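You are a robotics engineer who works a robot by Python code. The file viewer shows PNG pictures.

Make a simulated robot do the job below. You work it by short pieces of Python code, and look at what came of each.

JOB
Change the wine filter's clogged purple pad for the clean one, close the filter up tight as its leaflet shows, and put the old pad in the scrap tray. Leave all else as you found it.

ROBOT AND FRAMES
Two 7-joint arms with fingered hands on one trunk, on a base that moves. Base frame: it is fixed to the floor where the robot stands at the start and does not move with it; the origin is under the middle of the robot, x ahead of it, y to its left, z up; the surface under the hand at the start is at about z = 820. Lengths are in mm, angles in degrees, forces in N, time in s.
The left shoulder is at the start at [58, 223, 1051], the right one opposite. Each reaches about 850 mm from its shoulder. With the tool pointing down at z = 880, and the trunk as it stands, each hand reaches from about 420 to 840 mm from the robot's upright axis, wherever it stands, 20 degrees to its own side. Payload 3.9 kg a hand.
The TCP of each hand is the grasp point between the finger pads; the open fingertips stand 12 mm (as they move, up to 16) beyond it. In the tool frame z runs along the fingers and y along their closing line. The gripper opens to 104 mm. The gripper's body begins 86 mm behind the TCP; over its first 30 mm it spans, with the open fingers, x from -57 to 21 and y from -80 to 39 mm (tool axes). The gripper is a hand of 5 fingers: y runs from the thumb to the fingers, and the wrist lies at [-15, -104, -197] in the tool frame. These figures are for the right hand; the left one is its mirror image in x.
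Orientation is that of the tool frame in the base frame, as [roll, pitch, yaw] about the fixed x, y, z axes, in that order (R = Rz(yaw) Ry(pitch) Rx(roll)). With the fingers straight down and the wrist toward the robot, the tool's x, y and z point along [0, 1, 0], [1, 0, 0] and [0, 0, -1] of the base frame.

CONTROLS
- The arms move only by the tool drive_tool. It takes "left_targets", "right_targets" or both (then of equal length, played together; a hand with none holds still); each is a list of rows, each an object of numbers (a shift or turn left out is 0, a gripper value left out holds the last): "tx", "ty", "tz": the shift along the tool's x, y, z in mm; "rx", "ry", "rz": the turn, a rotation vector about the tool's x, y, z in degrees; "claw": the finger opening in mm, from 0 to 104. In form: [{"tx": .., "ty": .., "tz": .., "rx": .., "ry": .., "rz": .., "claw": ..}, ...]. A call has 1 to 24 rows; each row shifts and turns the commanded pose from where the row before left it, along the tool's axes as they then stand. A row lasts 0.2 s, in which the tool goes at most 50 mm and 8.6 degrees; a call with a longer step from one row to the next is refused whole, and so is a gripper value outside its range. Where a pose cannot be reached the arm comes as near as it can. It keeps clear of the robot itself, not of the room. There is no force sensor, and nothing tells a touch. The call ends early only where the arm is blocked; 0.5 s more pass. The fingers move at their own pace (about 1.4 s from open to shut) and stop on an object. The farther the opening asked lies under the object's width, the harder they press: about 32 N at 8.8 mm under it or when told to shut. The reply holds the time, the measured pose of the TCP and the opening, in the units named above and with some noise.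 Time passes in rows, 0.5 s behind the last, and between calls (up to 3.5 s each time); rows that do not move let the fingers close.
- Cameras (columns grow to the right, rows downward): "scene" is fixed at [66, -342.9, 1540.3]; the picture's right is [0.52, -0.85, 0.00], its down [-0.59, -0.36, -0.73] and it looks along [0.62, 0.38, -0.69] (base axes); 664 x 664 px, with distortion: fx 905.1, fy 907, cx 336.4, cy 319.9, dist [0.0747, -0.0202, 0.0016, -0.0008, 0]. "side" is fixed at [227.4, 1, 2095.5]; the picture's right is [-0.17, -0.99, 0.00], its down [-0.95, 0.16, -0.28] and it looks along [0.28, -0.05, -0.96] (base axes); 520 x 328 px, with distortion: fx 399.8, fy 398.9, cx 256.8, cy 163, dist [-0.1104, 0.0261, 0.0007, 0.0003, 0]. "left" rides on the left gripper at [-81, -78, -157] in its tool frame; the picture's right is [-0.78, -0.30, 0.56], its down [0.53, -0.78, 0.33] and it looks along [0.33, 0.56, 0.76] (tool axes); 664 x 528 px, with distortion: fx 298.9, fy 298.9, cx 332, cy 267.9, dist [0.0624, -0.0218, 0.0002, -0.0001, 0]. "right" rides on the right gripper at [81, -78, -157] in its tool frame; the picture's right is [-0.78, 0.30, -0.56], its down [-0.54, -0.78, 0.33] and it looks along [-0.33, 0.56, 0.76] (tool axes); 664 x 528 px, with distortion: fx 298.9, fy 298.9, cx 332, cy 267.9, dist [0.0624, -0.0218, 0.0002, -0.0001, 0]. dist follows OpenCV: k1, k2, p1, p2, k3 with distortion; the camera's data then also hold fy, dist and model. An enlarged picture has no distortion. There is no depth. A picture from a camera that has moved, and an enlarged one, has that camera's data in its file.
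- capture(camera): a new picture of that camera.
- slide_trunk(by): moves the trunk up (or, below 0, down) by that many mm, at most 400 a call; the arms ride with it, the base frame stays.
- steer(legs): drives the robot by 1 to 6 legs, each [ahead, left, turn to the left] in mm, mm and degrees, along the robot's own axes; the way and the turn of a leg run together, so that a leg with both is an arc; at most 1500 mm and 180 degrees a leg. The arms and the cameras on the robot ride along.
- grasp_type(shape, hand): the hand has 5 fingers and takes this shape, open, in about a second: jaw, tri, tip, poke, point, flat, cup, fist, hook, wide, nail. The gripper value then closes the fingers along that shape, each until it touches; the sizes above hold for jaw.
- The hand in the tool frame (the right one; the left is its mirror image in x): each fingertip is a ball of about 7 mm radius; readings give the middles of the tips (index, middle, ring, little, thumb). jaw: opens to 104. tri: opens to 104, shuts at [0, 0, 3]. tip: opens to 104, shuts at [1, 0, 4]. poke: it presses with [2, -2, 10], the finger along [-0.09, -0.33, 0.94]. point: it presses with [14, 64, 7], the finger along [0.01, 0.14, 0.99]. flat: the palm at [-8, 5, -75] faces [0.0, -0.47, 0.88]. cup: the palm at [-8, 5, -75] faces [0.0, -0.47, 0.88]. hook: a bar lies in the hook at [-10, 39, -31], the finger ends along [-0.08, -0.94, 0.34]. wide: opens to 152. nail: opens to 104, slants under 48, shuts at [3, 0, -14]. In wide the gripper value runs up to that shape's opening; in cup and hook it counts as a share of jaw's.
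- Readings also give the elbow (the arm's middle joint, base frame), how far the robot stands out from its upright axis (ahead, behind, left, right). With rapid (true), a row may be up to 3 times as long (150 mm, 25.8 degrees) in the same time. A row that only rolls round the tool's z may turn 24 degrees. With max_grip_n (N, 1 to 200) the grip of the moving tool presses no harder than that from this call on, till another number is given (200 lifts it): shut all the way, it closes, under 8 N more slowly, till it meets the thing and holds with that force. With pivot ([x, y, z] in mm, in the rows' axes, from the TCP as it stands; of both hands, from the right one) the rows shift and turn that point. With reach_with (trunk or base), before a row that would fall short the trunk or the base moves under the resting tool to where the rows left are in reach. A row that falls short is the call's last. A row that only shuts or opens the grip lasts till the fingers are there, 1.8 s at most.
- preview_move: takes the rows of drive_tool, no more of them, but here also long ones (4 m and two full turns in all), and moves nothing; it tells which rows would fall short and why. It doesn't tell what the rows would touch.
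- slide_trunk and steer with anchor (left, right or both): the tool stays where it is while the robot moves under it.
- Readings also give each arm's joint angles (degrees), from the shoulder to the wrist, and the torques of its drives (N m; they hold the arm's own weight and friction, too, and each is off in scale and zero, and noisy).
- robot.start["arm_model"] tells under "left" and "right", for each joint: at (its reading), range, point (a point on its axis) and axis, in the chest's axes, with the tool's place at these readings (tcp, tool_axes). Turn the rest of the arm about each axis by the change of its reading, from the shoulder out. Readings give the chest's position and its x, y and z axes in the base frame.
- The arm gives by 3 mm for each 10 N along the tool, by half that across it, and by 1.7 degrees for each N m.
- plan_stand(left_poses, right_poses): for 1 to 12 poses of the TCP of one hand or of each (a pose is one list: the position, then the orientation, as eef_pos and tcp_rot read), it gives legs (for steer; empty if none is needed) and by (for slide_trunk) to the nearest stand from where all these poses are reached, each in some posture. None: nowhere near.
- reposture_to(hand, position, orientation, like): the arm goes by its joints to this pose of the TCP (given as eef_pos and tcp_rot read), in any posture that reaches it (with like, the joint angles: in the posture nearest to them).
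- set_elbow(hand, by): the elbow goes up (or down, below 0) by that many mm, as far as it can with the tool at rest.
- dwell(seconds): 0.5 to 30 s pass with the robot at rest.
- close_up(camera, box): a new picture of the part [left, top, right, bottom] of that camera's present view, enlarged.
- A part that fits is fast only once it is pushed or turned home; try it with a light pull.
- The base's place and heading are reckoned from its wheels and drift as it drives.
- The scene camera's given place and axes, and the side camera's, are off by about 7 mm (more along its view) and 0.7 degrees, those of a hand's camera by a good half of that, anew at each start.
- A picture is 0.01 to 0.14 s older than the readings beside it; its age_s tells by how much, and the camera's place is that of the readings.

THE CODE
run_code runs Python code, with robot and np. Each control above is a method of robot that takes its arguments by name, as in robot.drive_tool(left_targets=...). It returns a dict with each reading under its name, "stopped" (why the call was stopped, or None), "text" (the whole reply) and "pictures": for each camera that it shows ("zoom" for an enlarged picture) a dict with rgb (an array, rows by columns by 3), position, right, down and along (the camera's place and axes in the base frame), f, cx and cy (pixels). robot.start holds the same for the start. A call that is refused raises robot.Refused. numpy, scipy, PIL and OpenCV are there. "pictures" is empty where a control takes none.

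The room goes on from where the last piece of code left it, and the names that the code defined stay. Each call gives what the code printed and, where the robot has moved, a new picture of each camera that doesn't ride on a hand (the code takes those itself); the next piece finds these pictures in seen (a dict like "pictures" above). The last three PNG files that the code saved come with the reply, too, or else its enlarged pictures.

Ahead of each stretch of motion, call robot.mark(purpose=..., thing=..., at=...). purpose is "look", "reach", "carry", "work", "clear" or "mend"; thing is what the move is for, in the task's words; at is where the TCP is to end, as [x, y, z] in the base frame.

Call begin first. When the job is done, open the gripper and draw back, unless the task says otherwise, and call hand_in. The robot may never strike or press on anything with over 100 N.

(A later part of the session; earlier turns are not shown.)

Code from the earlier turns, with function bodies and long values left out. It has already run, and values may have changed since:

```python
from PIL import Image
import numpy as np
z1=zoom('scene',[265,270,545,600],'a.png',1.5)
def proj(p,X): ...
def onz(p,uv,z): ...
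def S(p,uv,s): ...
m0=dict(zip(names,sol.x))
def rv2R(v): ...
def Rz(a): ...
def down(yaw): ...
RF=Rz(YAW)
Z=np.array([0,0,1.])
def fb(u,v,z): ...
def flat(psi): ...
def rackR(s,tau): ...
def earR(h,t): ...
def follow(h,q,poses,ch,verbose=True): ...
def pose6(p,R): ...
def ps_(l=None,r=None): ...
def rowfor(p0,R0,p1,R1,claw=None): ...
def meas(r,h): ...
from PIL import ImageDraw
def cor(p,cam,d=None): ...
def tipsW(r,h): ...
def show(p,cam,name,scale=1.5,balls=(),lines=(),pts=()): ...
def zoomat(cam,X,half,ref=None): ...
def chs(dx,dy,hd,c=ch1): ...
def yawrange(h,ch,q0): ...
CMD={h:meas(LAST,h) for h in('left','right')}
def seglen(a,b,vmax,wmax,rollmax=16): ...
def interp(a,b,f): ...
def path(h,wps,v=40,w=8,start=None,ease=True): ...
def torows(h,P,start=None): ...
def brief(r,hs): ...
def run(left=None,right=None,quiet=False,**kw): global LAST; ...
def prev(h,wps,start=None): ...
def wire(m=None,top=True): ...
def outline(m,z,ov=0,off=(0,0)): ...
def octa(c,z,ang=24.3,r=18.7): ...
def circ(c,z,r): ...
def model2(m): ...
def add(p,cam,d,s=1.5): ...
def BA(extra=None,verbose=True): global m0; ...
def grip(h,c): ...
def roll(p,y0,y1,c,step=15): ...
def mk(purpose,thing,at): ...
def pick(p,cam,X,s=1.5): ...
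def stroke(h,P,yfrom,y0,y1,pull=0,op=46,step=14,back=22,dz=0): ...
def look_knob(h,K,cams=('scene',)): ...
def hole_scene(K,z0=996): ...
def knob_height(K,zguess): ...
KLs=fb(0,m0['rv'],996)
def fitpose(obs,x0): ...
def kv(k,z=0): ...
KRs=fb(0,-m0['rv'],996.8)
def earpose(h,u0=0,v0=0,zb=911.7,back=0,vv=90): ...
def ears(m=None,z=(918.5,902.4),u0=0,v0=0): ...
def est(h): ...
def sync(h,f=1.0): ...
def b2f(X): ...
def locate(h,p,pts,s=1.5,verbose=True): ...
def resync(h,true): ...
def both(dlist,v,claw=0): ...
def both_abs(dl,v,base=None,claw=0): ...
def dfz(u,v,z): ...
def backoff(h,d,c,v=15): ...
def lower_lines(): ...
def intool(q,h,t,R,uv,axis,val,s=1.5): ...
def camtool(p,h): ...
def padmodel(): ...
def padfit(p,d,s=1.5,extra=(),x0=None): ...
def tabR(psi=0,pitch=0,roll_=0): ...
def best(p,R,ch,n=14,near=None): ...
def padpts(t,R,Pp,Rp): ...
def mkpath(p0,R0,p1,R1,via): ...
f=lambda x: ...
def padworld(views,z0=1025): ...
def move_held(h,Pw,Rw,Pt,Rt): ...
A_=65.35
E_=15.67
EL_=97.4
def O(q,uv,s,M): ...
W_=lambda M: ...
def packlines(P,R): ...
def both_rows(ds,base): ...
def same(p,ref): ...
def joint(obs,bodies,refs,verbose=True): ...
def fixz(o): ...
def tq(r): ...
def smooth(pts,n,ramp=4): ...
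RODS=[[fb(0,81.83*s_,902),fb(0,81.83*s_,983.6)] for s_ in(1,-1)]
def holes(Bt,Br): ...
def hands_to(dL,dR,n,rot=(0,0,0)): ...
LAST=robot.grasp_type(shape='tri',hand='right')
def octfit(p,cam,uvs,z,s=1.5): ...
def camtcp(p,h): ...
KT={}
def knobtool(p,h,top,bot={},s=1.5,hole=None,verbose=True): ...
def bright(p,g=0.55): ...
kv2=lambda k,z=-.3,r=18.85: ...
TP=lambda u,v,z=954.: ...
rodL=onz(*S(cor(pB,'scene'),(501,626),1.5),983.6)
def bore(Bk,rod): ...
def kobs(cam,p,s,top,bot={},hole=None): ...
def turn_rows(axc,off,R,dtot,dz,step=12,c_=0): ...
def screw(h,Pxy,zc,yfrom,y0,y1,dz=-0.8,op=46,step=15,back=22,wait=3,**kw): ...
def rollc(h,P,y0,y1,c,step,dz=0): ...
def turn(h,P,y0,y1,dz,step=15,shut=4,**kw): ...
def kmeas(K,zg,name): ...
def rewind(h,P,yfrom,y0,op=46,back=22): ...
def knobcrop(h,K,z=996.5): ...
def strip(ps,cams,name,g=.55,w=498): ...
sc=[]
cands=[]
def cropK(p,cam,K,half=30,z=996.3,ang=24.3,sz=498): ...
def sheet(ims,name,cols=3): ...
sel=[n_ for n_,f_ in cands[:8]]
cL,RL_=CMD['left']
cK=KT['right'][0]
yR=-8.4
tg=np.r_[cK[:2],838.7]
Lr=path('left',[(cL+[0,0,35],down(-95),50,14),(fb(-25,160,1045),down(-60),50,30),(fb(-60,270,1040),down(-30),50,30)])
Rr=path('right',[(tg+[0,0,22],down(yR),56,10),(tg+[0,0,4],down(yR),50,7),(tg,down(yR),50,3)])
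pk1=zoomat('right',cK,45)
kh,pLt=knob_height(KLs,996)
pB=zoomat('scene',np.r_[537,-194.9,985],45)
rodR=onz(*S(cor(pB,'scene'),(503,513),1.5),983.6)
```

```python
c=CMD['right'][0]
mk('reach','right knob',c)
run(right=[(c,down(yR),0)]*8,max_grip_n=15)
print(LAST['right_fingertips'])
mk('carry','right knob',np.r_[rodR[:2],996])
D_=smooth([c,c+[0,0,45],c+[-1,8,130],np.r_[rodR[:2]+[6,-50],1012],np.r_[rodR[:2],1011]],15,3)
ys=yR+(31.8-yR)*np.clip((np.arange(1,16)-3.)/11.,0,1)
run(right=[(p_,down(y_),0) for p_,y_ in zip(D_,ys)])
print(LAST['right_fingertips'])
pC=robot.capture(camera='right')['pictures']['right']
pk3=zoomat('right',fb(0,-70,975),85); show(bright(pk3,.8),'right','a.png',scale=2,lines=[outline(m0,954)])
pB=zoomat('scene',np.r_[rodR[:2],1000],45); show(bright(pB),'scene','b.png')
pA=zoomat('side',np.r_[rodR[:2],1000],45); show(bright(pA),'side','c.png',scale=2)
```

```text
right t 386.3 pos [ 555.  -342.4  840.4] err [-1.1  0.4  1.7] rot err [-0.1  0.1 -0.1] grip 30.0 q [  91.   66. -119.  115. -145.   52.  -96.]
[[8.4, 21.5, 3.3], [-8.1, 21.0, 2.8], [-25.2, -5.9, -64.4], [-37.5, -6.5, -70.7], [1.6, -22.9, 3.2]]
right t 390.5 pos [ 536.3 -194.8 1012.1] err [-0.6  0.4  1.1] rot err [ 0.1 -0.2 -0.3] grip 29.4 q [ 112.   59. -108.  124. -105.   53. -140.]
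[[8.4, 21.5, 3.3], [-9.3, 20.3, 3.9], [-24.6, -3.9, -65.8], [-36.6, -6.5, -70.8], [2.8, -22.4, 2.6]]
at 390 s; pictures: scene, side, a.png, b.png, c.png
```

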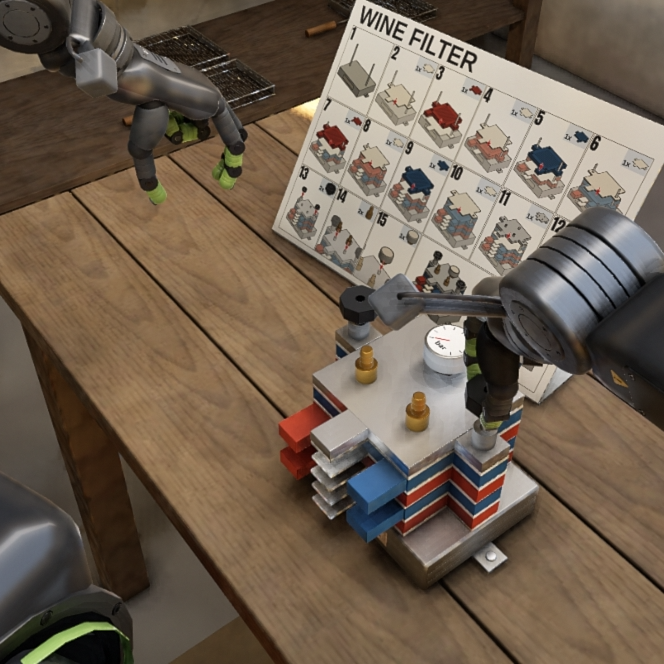

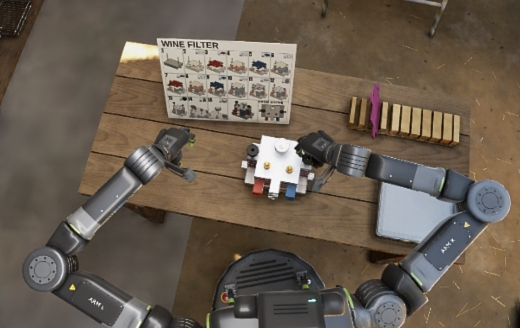

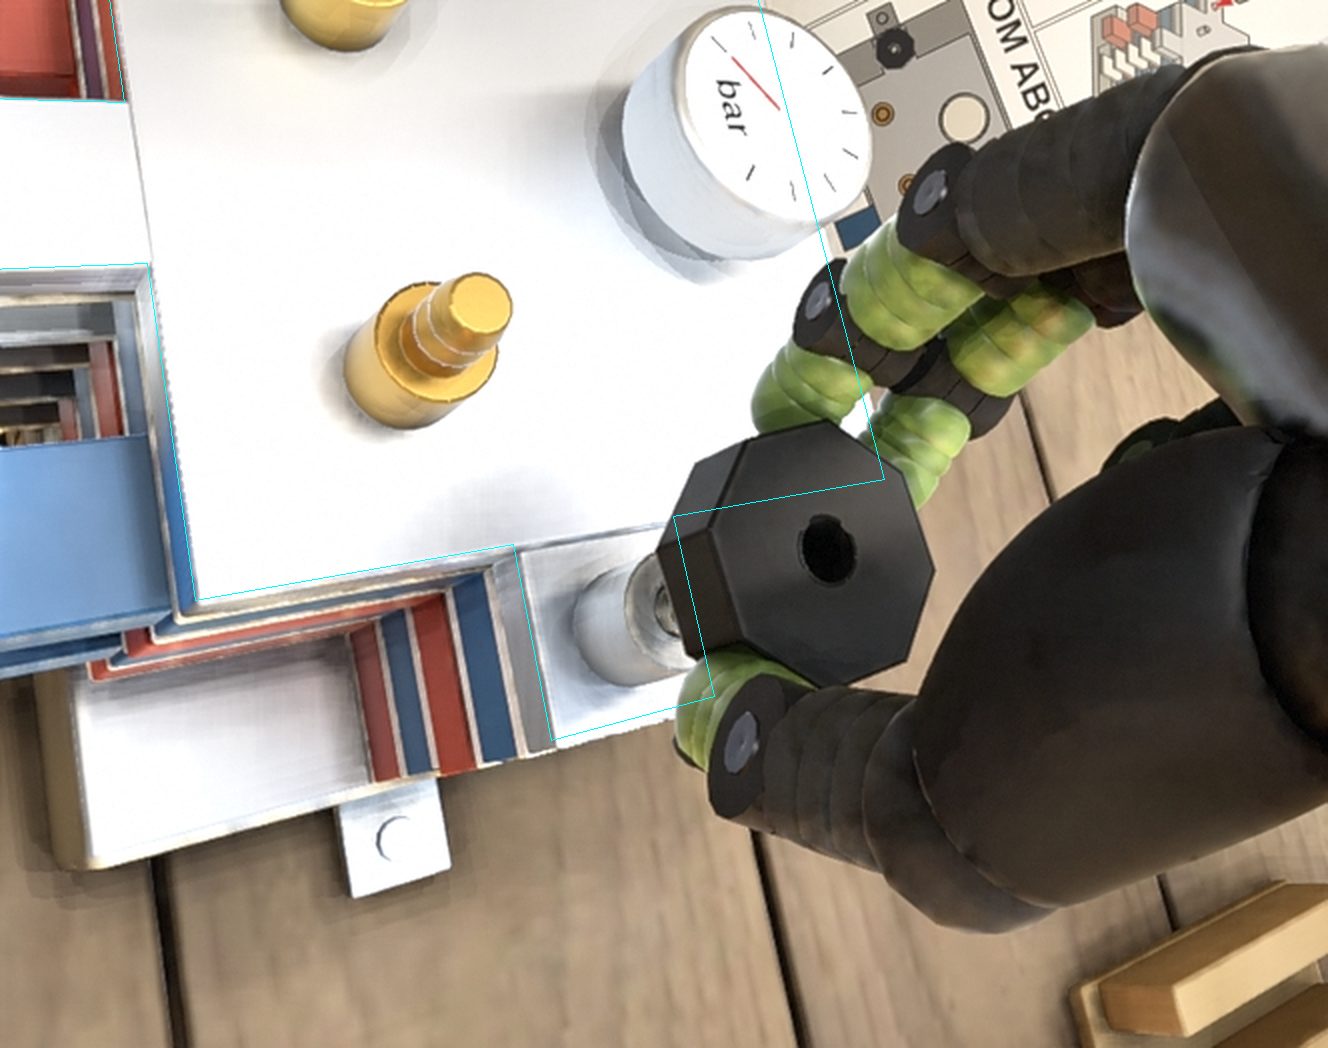

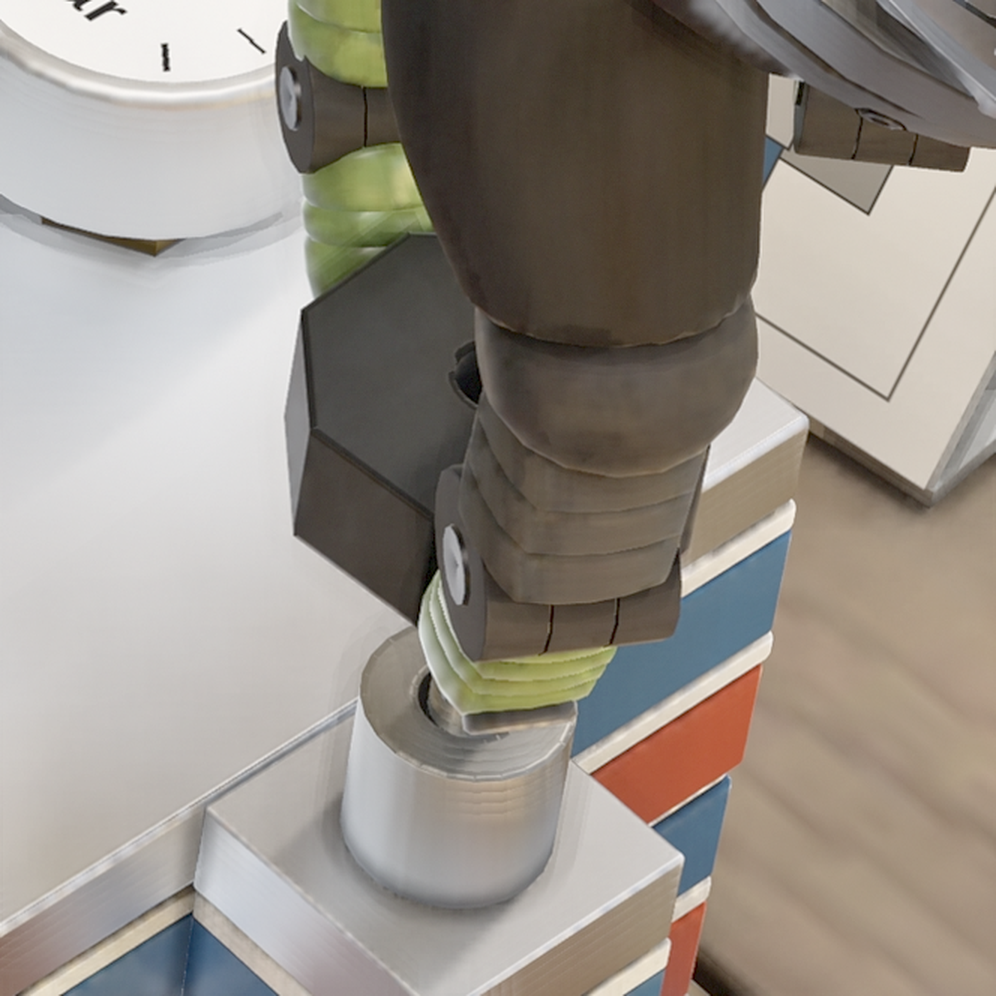

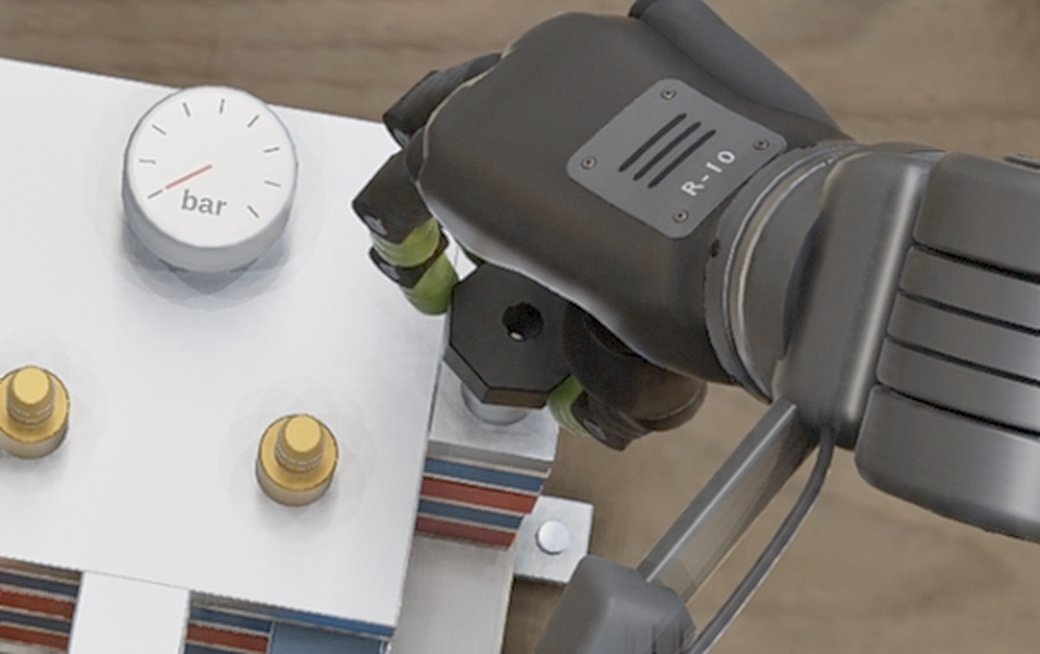

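```python
ob=kobs('right',pk3,2,dict(enumerate([(829,419),(902,474),(935,571),(905,663),(822,688),(743,638),(708,528),(748,439)])),{5:(690,655),6:(656,546),7:(694,464)},(828,549))
ob+=kobs('scene',pB,1.5,{0:(409,234),7:(301,309),6:(314,428)},{7:(284,415),6:(293,535),5:(416,626)})
ob+=kobs('side',pA,2,{0:(454,287),7:(447,340),6:(485,387),5:(543,393)},{},(522,321))
ob+=[('right',pk3,uv,2,'top',M) for uv,M in[((198,602),(-A_,-A_,0)),((520,551),(-E_,-A_,0)),((558,747),(-E_,-EL_,0)),((152,266),(-A_,-13.5,0)),((128,101),(-A_,13.5,0))]]
ob+=[('scene',pB,(206,807),1.5,'top',(-E_,-A_,0)),('scene',pB,(684,856),1.5,'top',(E_,-EL_,0)),('scene',pB,(809,420),1.5,'top',(A_,-A_,0))]
B,T=joint(ob,{'knob':(np.r_[rodR[:2],1016],Rz(50),range(6)),'top':(fb(0,0,954),RF,(0,1,5))},{'right':pC})
bb=bore(B['knob'],rodR); print(T['right'],B['knob'][0]-T['right'])
pA2=zoomat('side',np.r_[rodR[:2],1000],45); show(bright(pA2),'side','c.png',scale=2,pts=[rodR])
```

```text
res [0.8, 0.4, 0.3, 0.8, 3.4, 1.5, 0.9, 1.4, 2.3, 1.4, 1.3, 0.3, 0.9, 0.8, 1.7, 0.4, 0.5, 0.9, 2.2, 0.6, 1.5, 2.7, 1.0, 2.2, 1.3, 0.3, 1.0, 1.0, 1.4, 1.3, 0.4]
knob [-1.37, -80.23, 1016.18] rot [-0.06, 1.41, 71.41]
top [-0.21, -0.17, 954.0] rot [0.0, 0.0, -0.2]
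right tcp [  -1.   -81.2 1011. ] cmd [   0.   -82.1 1011. ]
bore bottom - rod tip [-1.19, 2.08, 8.59] top [-0.66, 2.25, 32.58] axis [0.022, 0.007, 0.9997] vertex0 51.0
[ 536.3 -194.  1011. ] [-0.   1.1  5.2]
at 390 s; pictures: c.png
```

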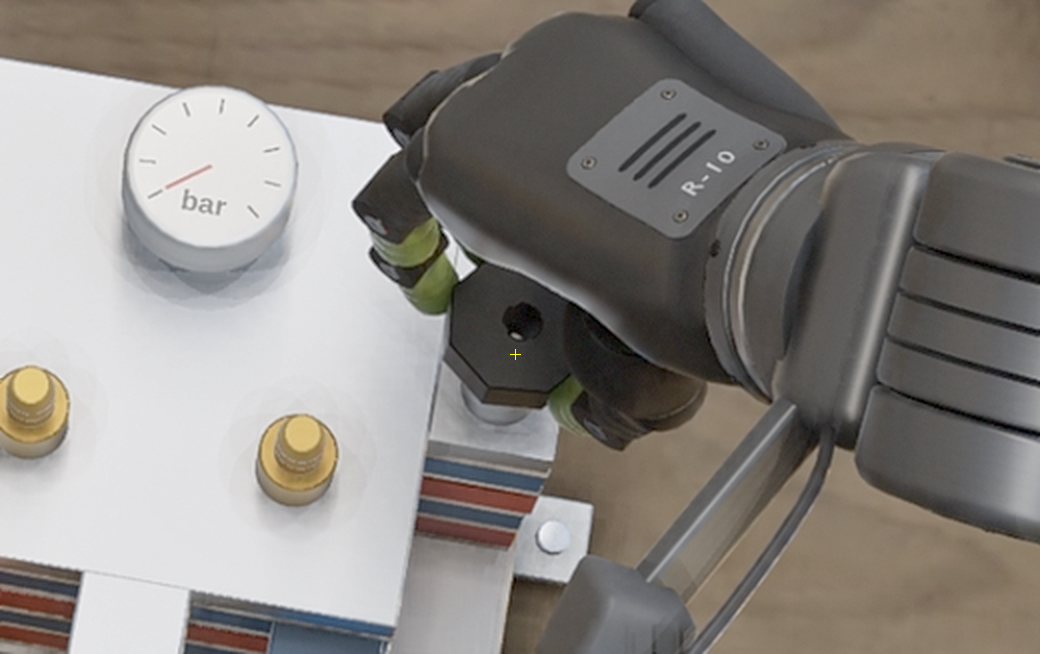

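```python
c,R=CMD['right']; ax=B['knob'][1][:,2]
Dr=rv2R(np.cross(ax,Z)*0.7)
newt=(rodR+[0,0,2.2])+Dr@(T['right']-bb)
c2=c+(newt-T['right']); print(c2-c)
run(right=path('right',[(c2,Dr@R,0,3.0)]))
pC=robot.capture(camera='right')['pictures']['right']
pk3=zoomat('right',fb(0,-70,975),85); show(bright(pk3,.8),'right','a.png',scale=2)
pB=zoomat('scene',np.r_[rodR[:2],1000],45); show(bright(pB),'scene','b.png',lines=[octa(rodR,1009.5,50,18.85)])
pA=zoomat('side',np.r_[rodR[:2],1000],45); show(bright(pA),'side','c.png',scale=3,pts=[rodR+[0,0,26.2]])
```

```text
[ 0.9 -2.2 -6.4]
right t 391.5 pos [ 537.  -197.  1004.6] err [-0.8  0.4 -0. ] rot err [-0.3 -0.1 -0.3] grip 29.4 q [ 110.   60. -109.  124. -108.   52. -140.]
at 392 s; pictures: scene, side, a.png, b.png, c.png
```

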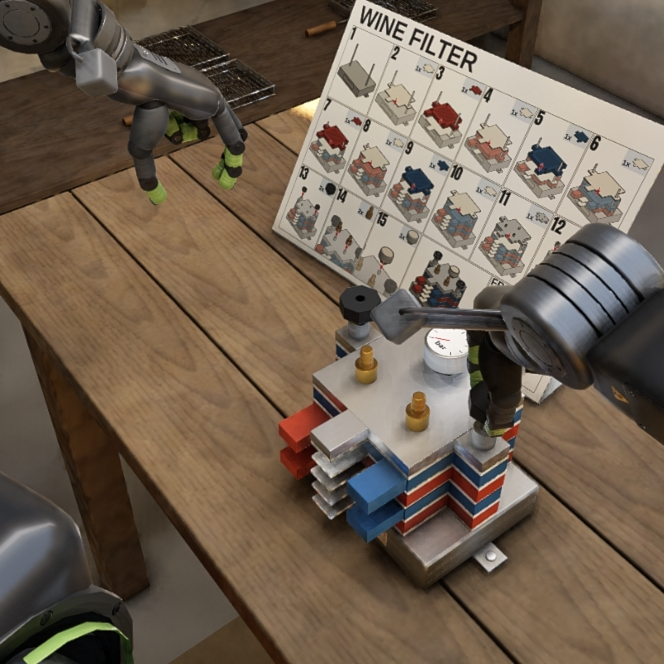

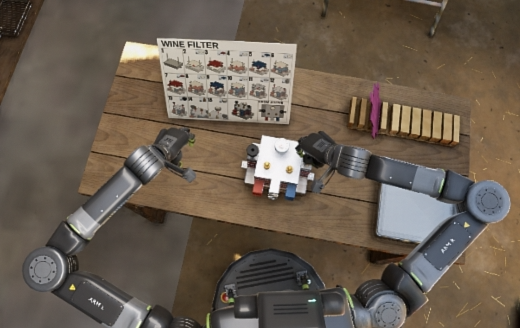

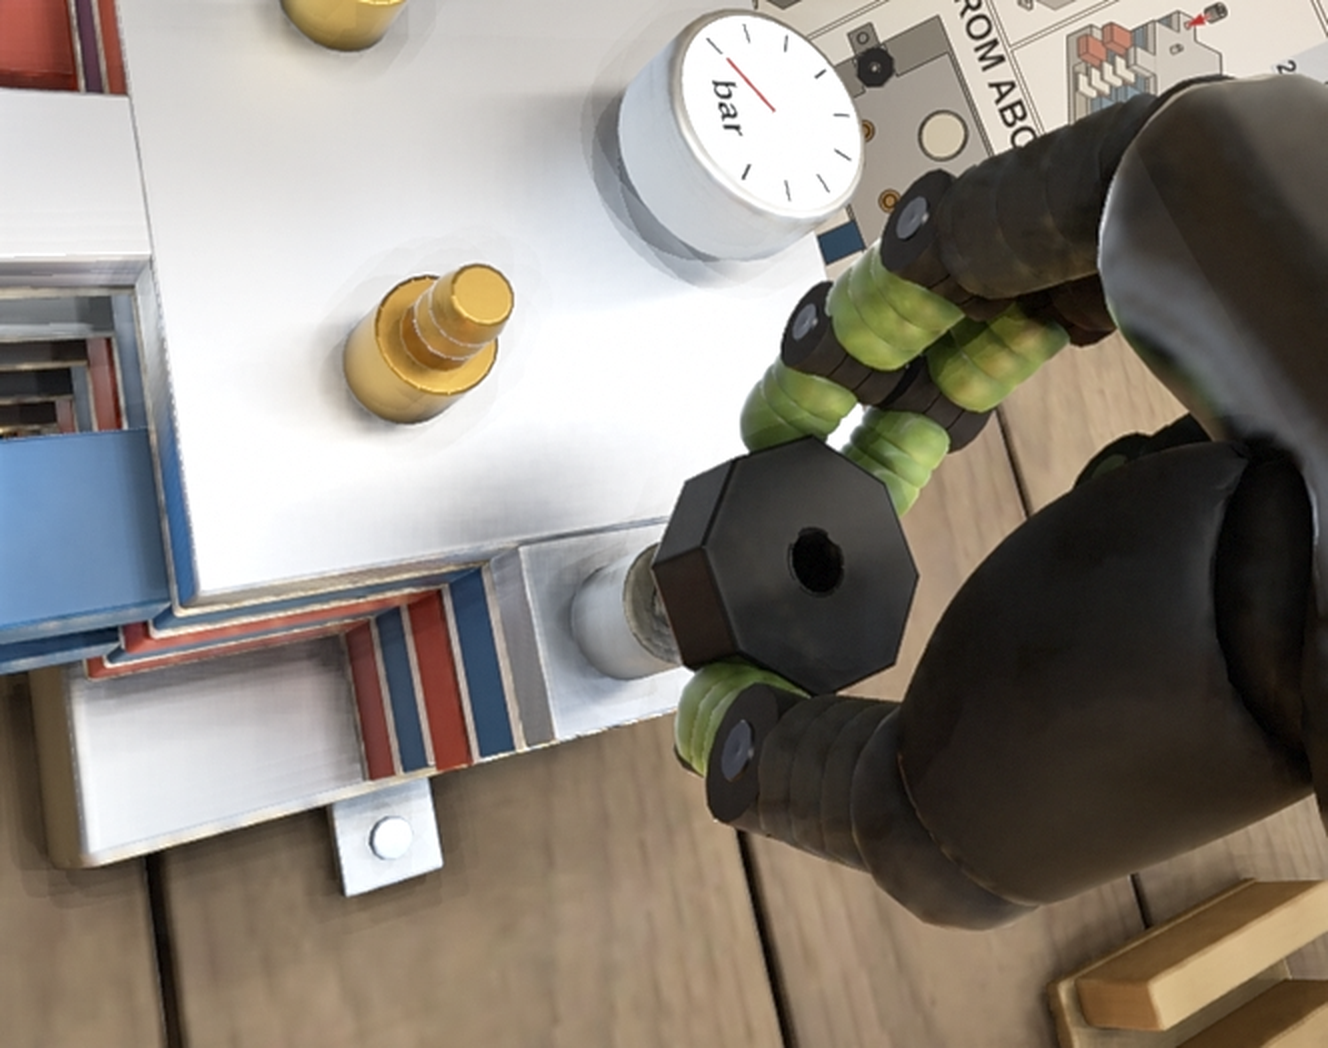

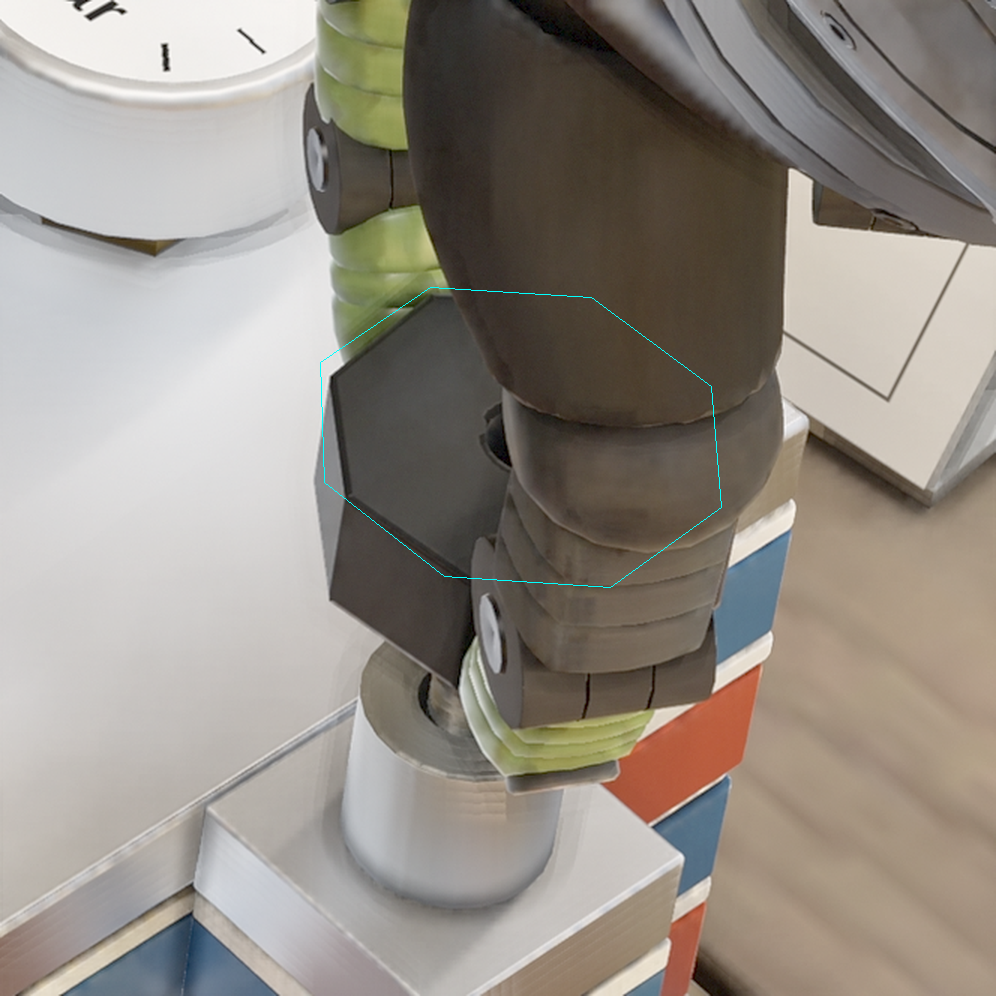

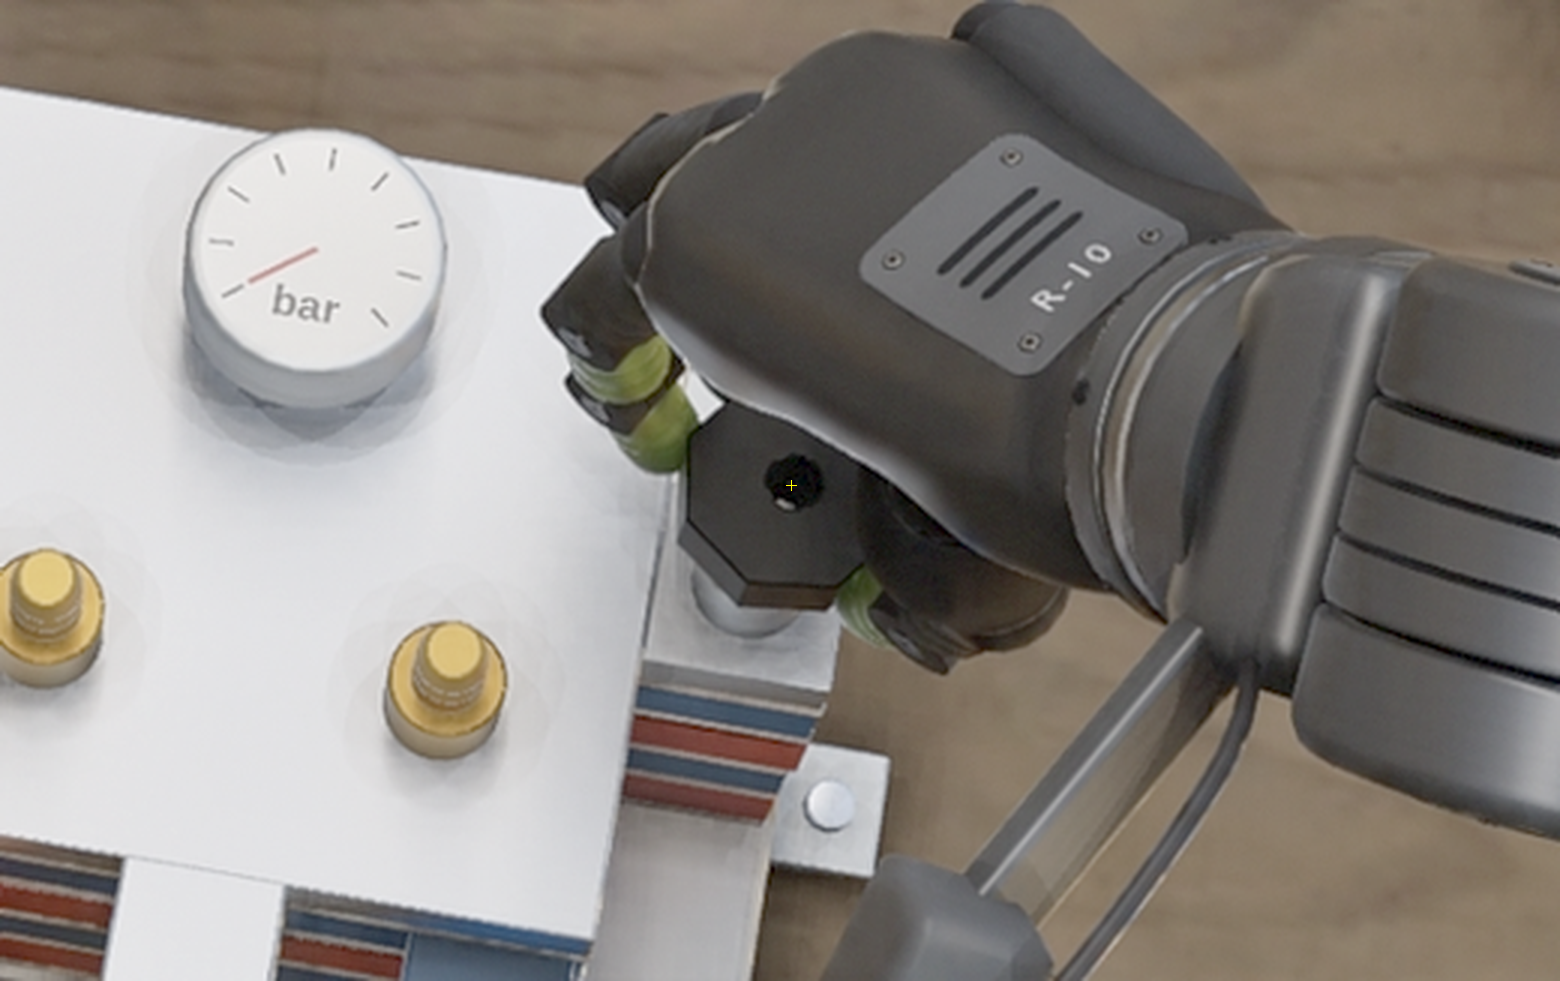

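```python
ob=kobs('right',pk3,2,dict(enumerate([(815,435),(885,484),(919,574),(895,666),(816,696),(739,653),(704,546),(738,459)])),{5:(685,667),6:(651,565),7:(687,482)},(817,562))
ob+=kobs('scene',pB,1.5,{0:(434,294),7:(330,375),6:(348,495)},{7:(314,479),6:(328,600),5:(457,688)})
ob+=kobs('side',pA,3,{0:(692,436),7:(686,515),6:(746,582),5:(832,588)},{},(794,484))
ob+=[('right',pk3,uv,2,'top',M) for uv,M in[((198,596),(-A_,-A_,0)),((518,546),(-E_,-A_,0)),((555,740),(-E_,-EL_,0)),((152,259),(-A_,-13.5,0)),((130,95),(-A_,13.5,0))]]
ob+=[('scene',pB,(206,807),1.5,'top',(-E_,-A_,0)),('scene',pB,(684,856),1.5,'top',(E_,-EL_,0)),('scene',pB,(809,420),1.5,'top',(A_,-A_,0))]
B,T=joint(ob,{'knob':(np.r_[rodR[:2],1010],Rz(52),range(6)),'top':(fb(0,0,954),RF,(0,1,5))},{'right':pC})
bb=bore(B['knob'],rodR); print(T['right'],B['knob'][0]-T['right'])
```

```text
res [1.3, 0.5, 1.7, 0.2, 3.5, 1.3, 1.1, 1.6, 0.9, 0.6, 1.3, 0.4, 1.0, 0.7, 1.1, 0.3, 0.6, 0.9, 2.6, 0.7, 0.7, 2.4, 1.9, 1.0, 1.4, 0.9, 1.0, 1.1, 0.9, 1.6, 0.4]
knob [1.38, -82.61, 1008.55] rot [0.37, 0.21, 74.26]
top [-0.39, -0.42, 954.0] rot [0.0, 0.0, -0.12]
right tcp [   1.2  -83.1 1003.3] cmd [   1.6  -83.8 1004.6]
bore bottom - rod tip [0.97, -0.83, 0.95] top [1.09, -0.94, 24.95] axis [0.0051, -0.0047, 1.0] vertex0 53.8
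[ 537.7 -196.6 1003.3] [0.3 0.4 5.3]
at 392 s; pictures: none, as the robot has not moved
```

```python
c,R=CMD['right']
c1_=c+[-0.8,0.7,0]
run(right=[(c1_,R,0),(c1_-[0,0,.9],R,0),(c1_-[0,0,2.5],R,0),(c1_-[0,0,4.5],R,0),(c1_-[0,0,6.4],R,0),(c1_-[0,0,7.3],R,0)])
pB=zoomat('scene',np.r_[rodR[:2],1000],45); show(bright(pB),'scene','b.png',lines=[octa(rodR,1001.2,53.8,18.85)])
pA=zoomat('side',np.r_[rodR[:2],1000],45); show(bright(pA),'side','c.png',scale=3,lines=[octa(rodR,1001.2,53.8,18.85)])
pk3=zoomat('right',fb(0,-70,975),85); show(bright(pk3,.8),'right','a.png',scale=2)
```

```text
right t 393.0 pos [ 536.5 -196.2  996.4] err [-0.5  0.5 -0.9] rot err [-0.3  0.1 -0.2] grip 29.1 q [ 109.   60. -109.  124. -109.   51. -139.]
at 393 s; pictures: scene, side, b.png, c.png, a.png
```

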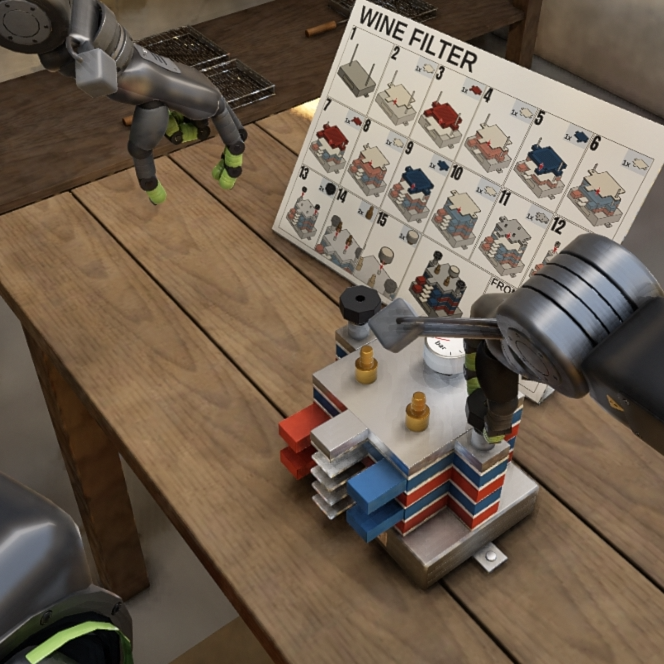

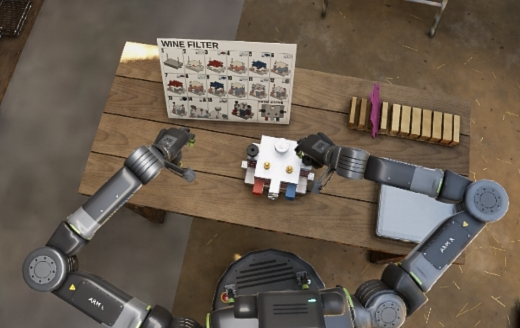

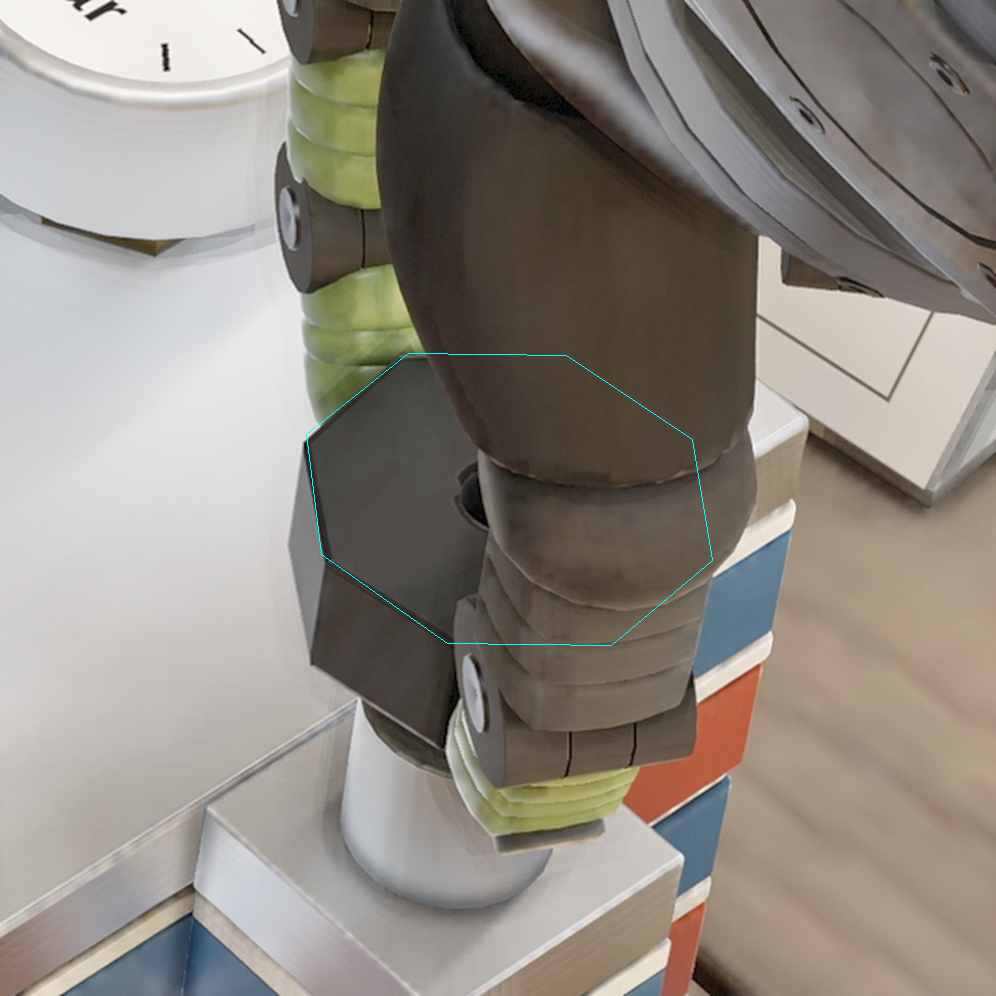

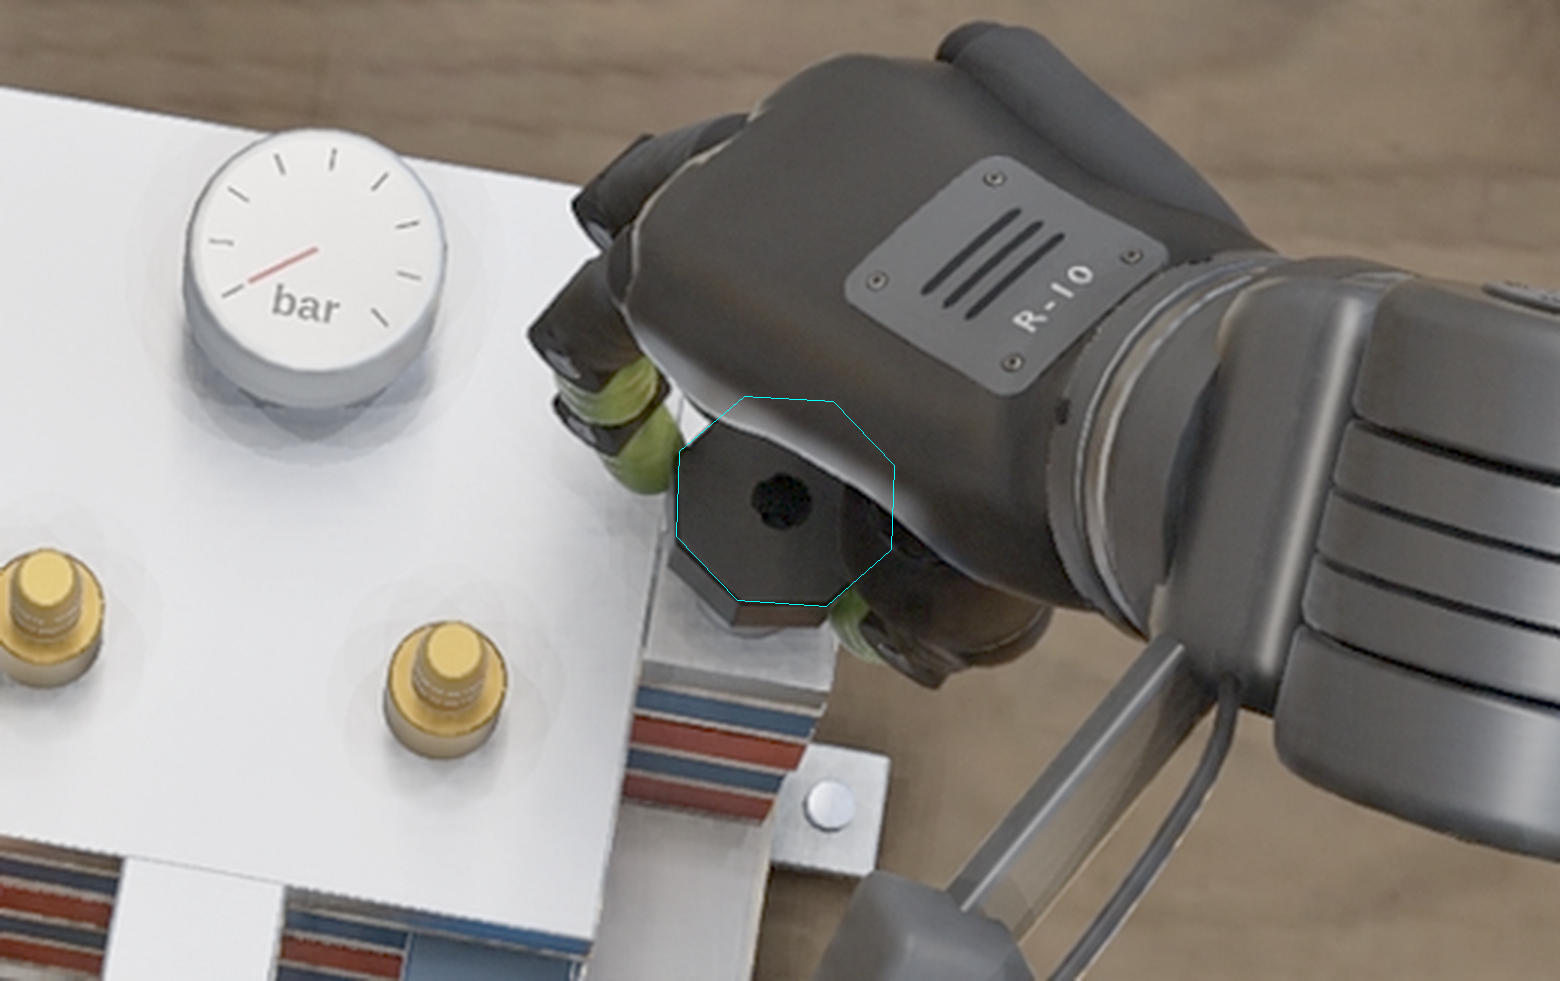

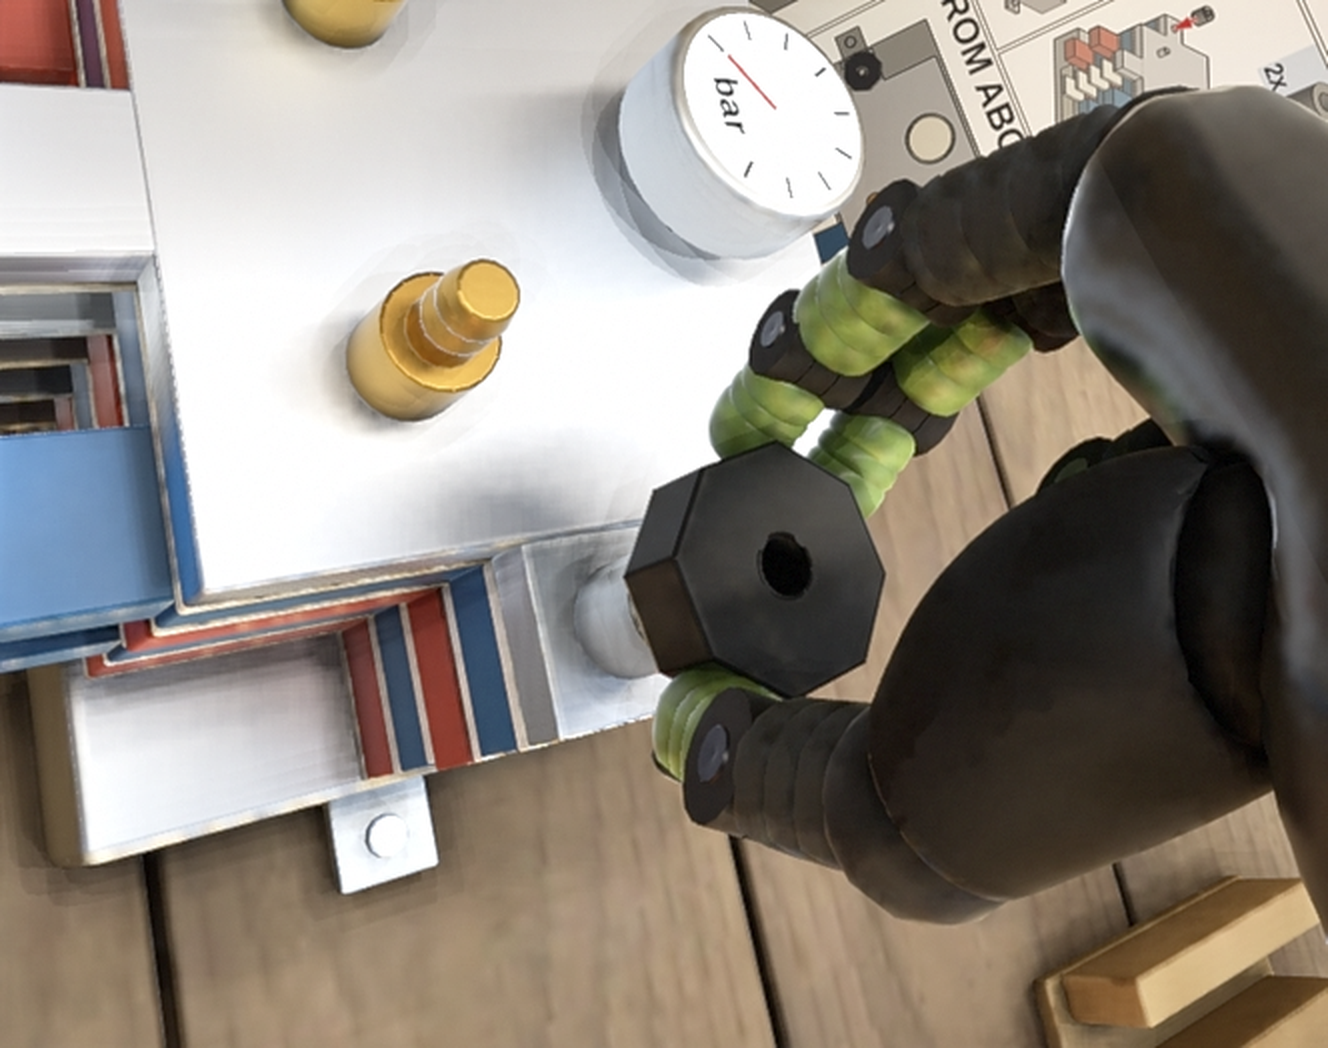

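```python
c,R=CMD['right']; off=np.array([0.3,0.4,0]); axc=c+off
mk('work','right knob',c-[0,0,2])
run(right=turn_rows(axc,off,R,-315,-2.0,step=14))
print(KRs, LAST['right_fingertips'],tq(LAST)['right'])
kh,pB=knob_height(KRs,999); print(kh); show(bright(pB),'scene','b.png',lines=[octa(rodR,999.8,53.8,18.85)])
pk3=zoomat('right',np.r_[rodR[:2],995],50); show(bright(pk3,.6),'right','a.png')
cands=[n_ for n_ in('z1','z2','z3','pc','za','zb','pcc')]
sheet([cropK(globals()[n_],'scene',rodR) for n_ in cands][:6],'c.png')
```

```text
right t 398.2 pos [ 536.9 -197.3  996.6] err [-0.5 -0.5  1.3] rot err [-0.4  0.  -0. ] grip 28.5 q [ 121.   53. -127.  107.  -50.   42.  134.]
[ 537.  -194.9  996.8] [[8.4, 21.0, 3.5], [-9.2, 19.7, 3.2], [-24.6, -3.9, -65.8], [-36.6, -6.5, -70.8], [-0.3, -22.6, 2.6]] [13.4, -3.4, 6.0, 0.1, 0.6, -0.3, 0.1]
[ 20.3 999.7   0.5]
at 398 s; pictures: scene, side, b.png, a.png, c.png
```

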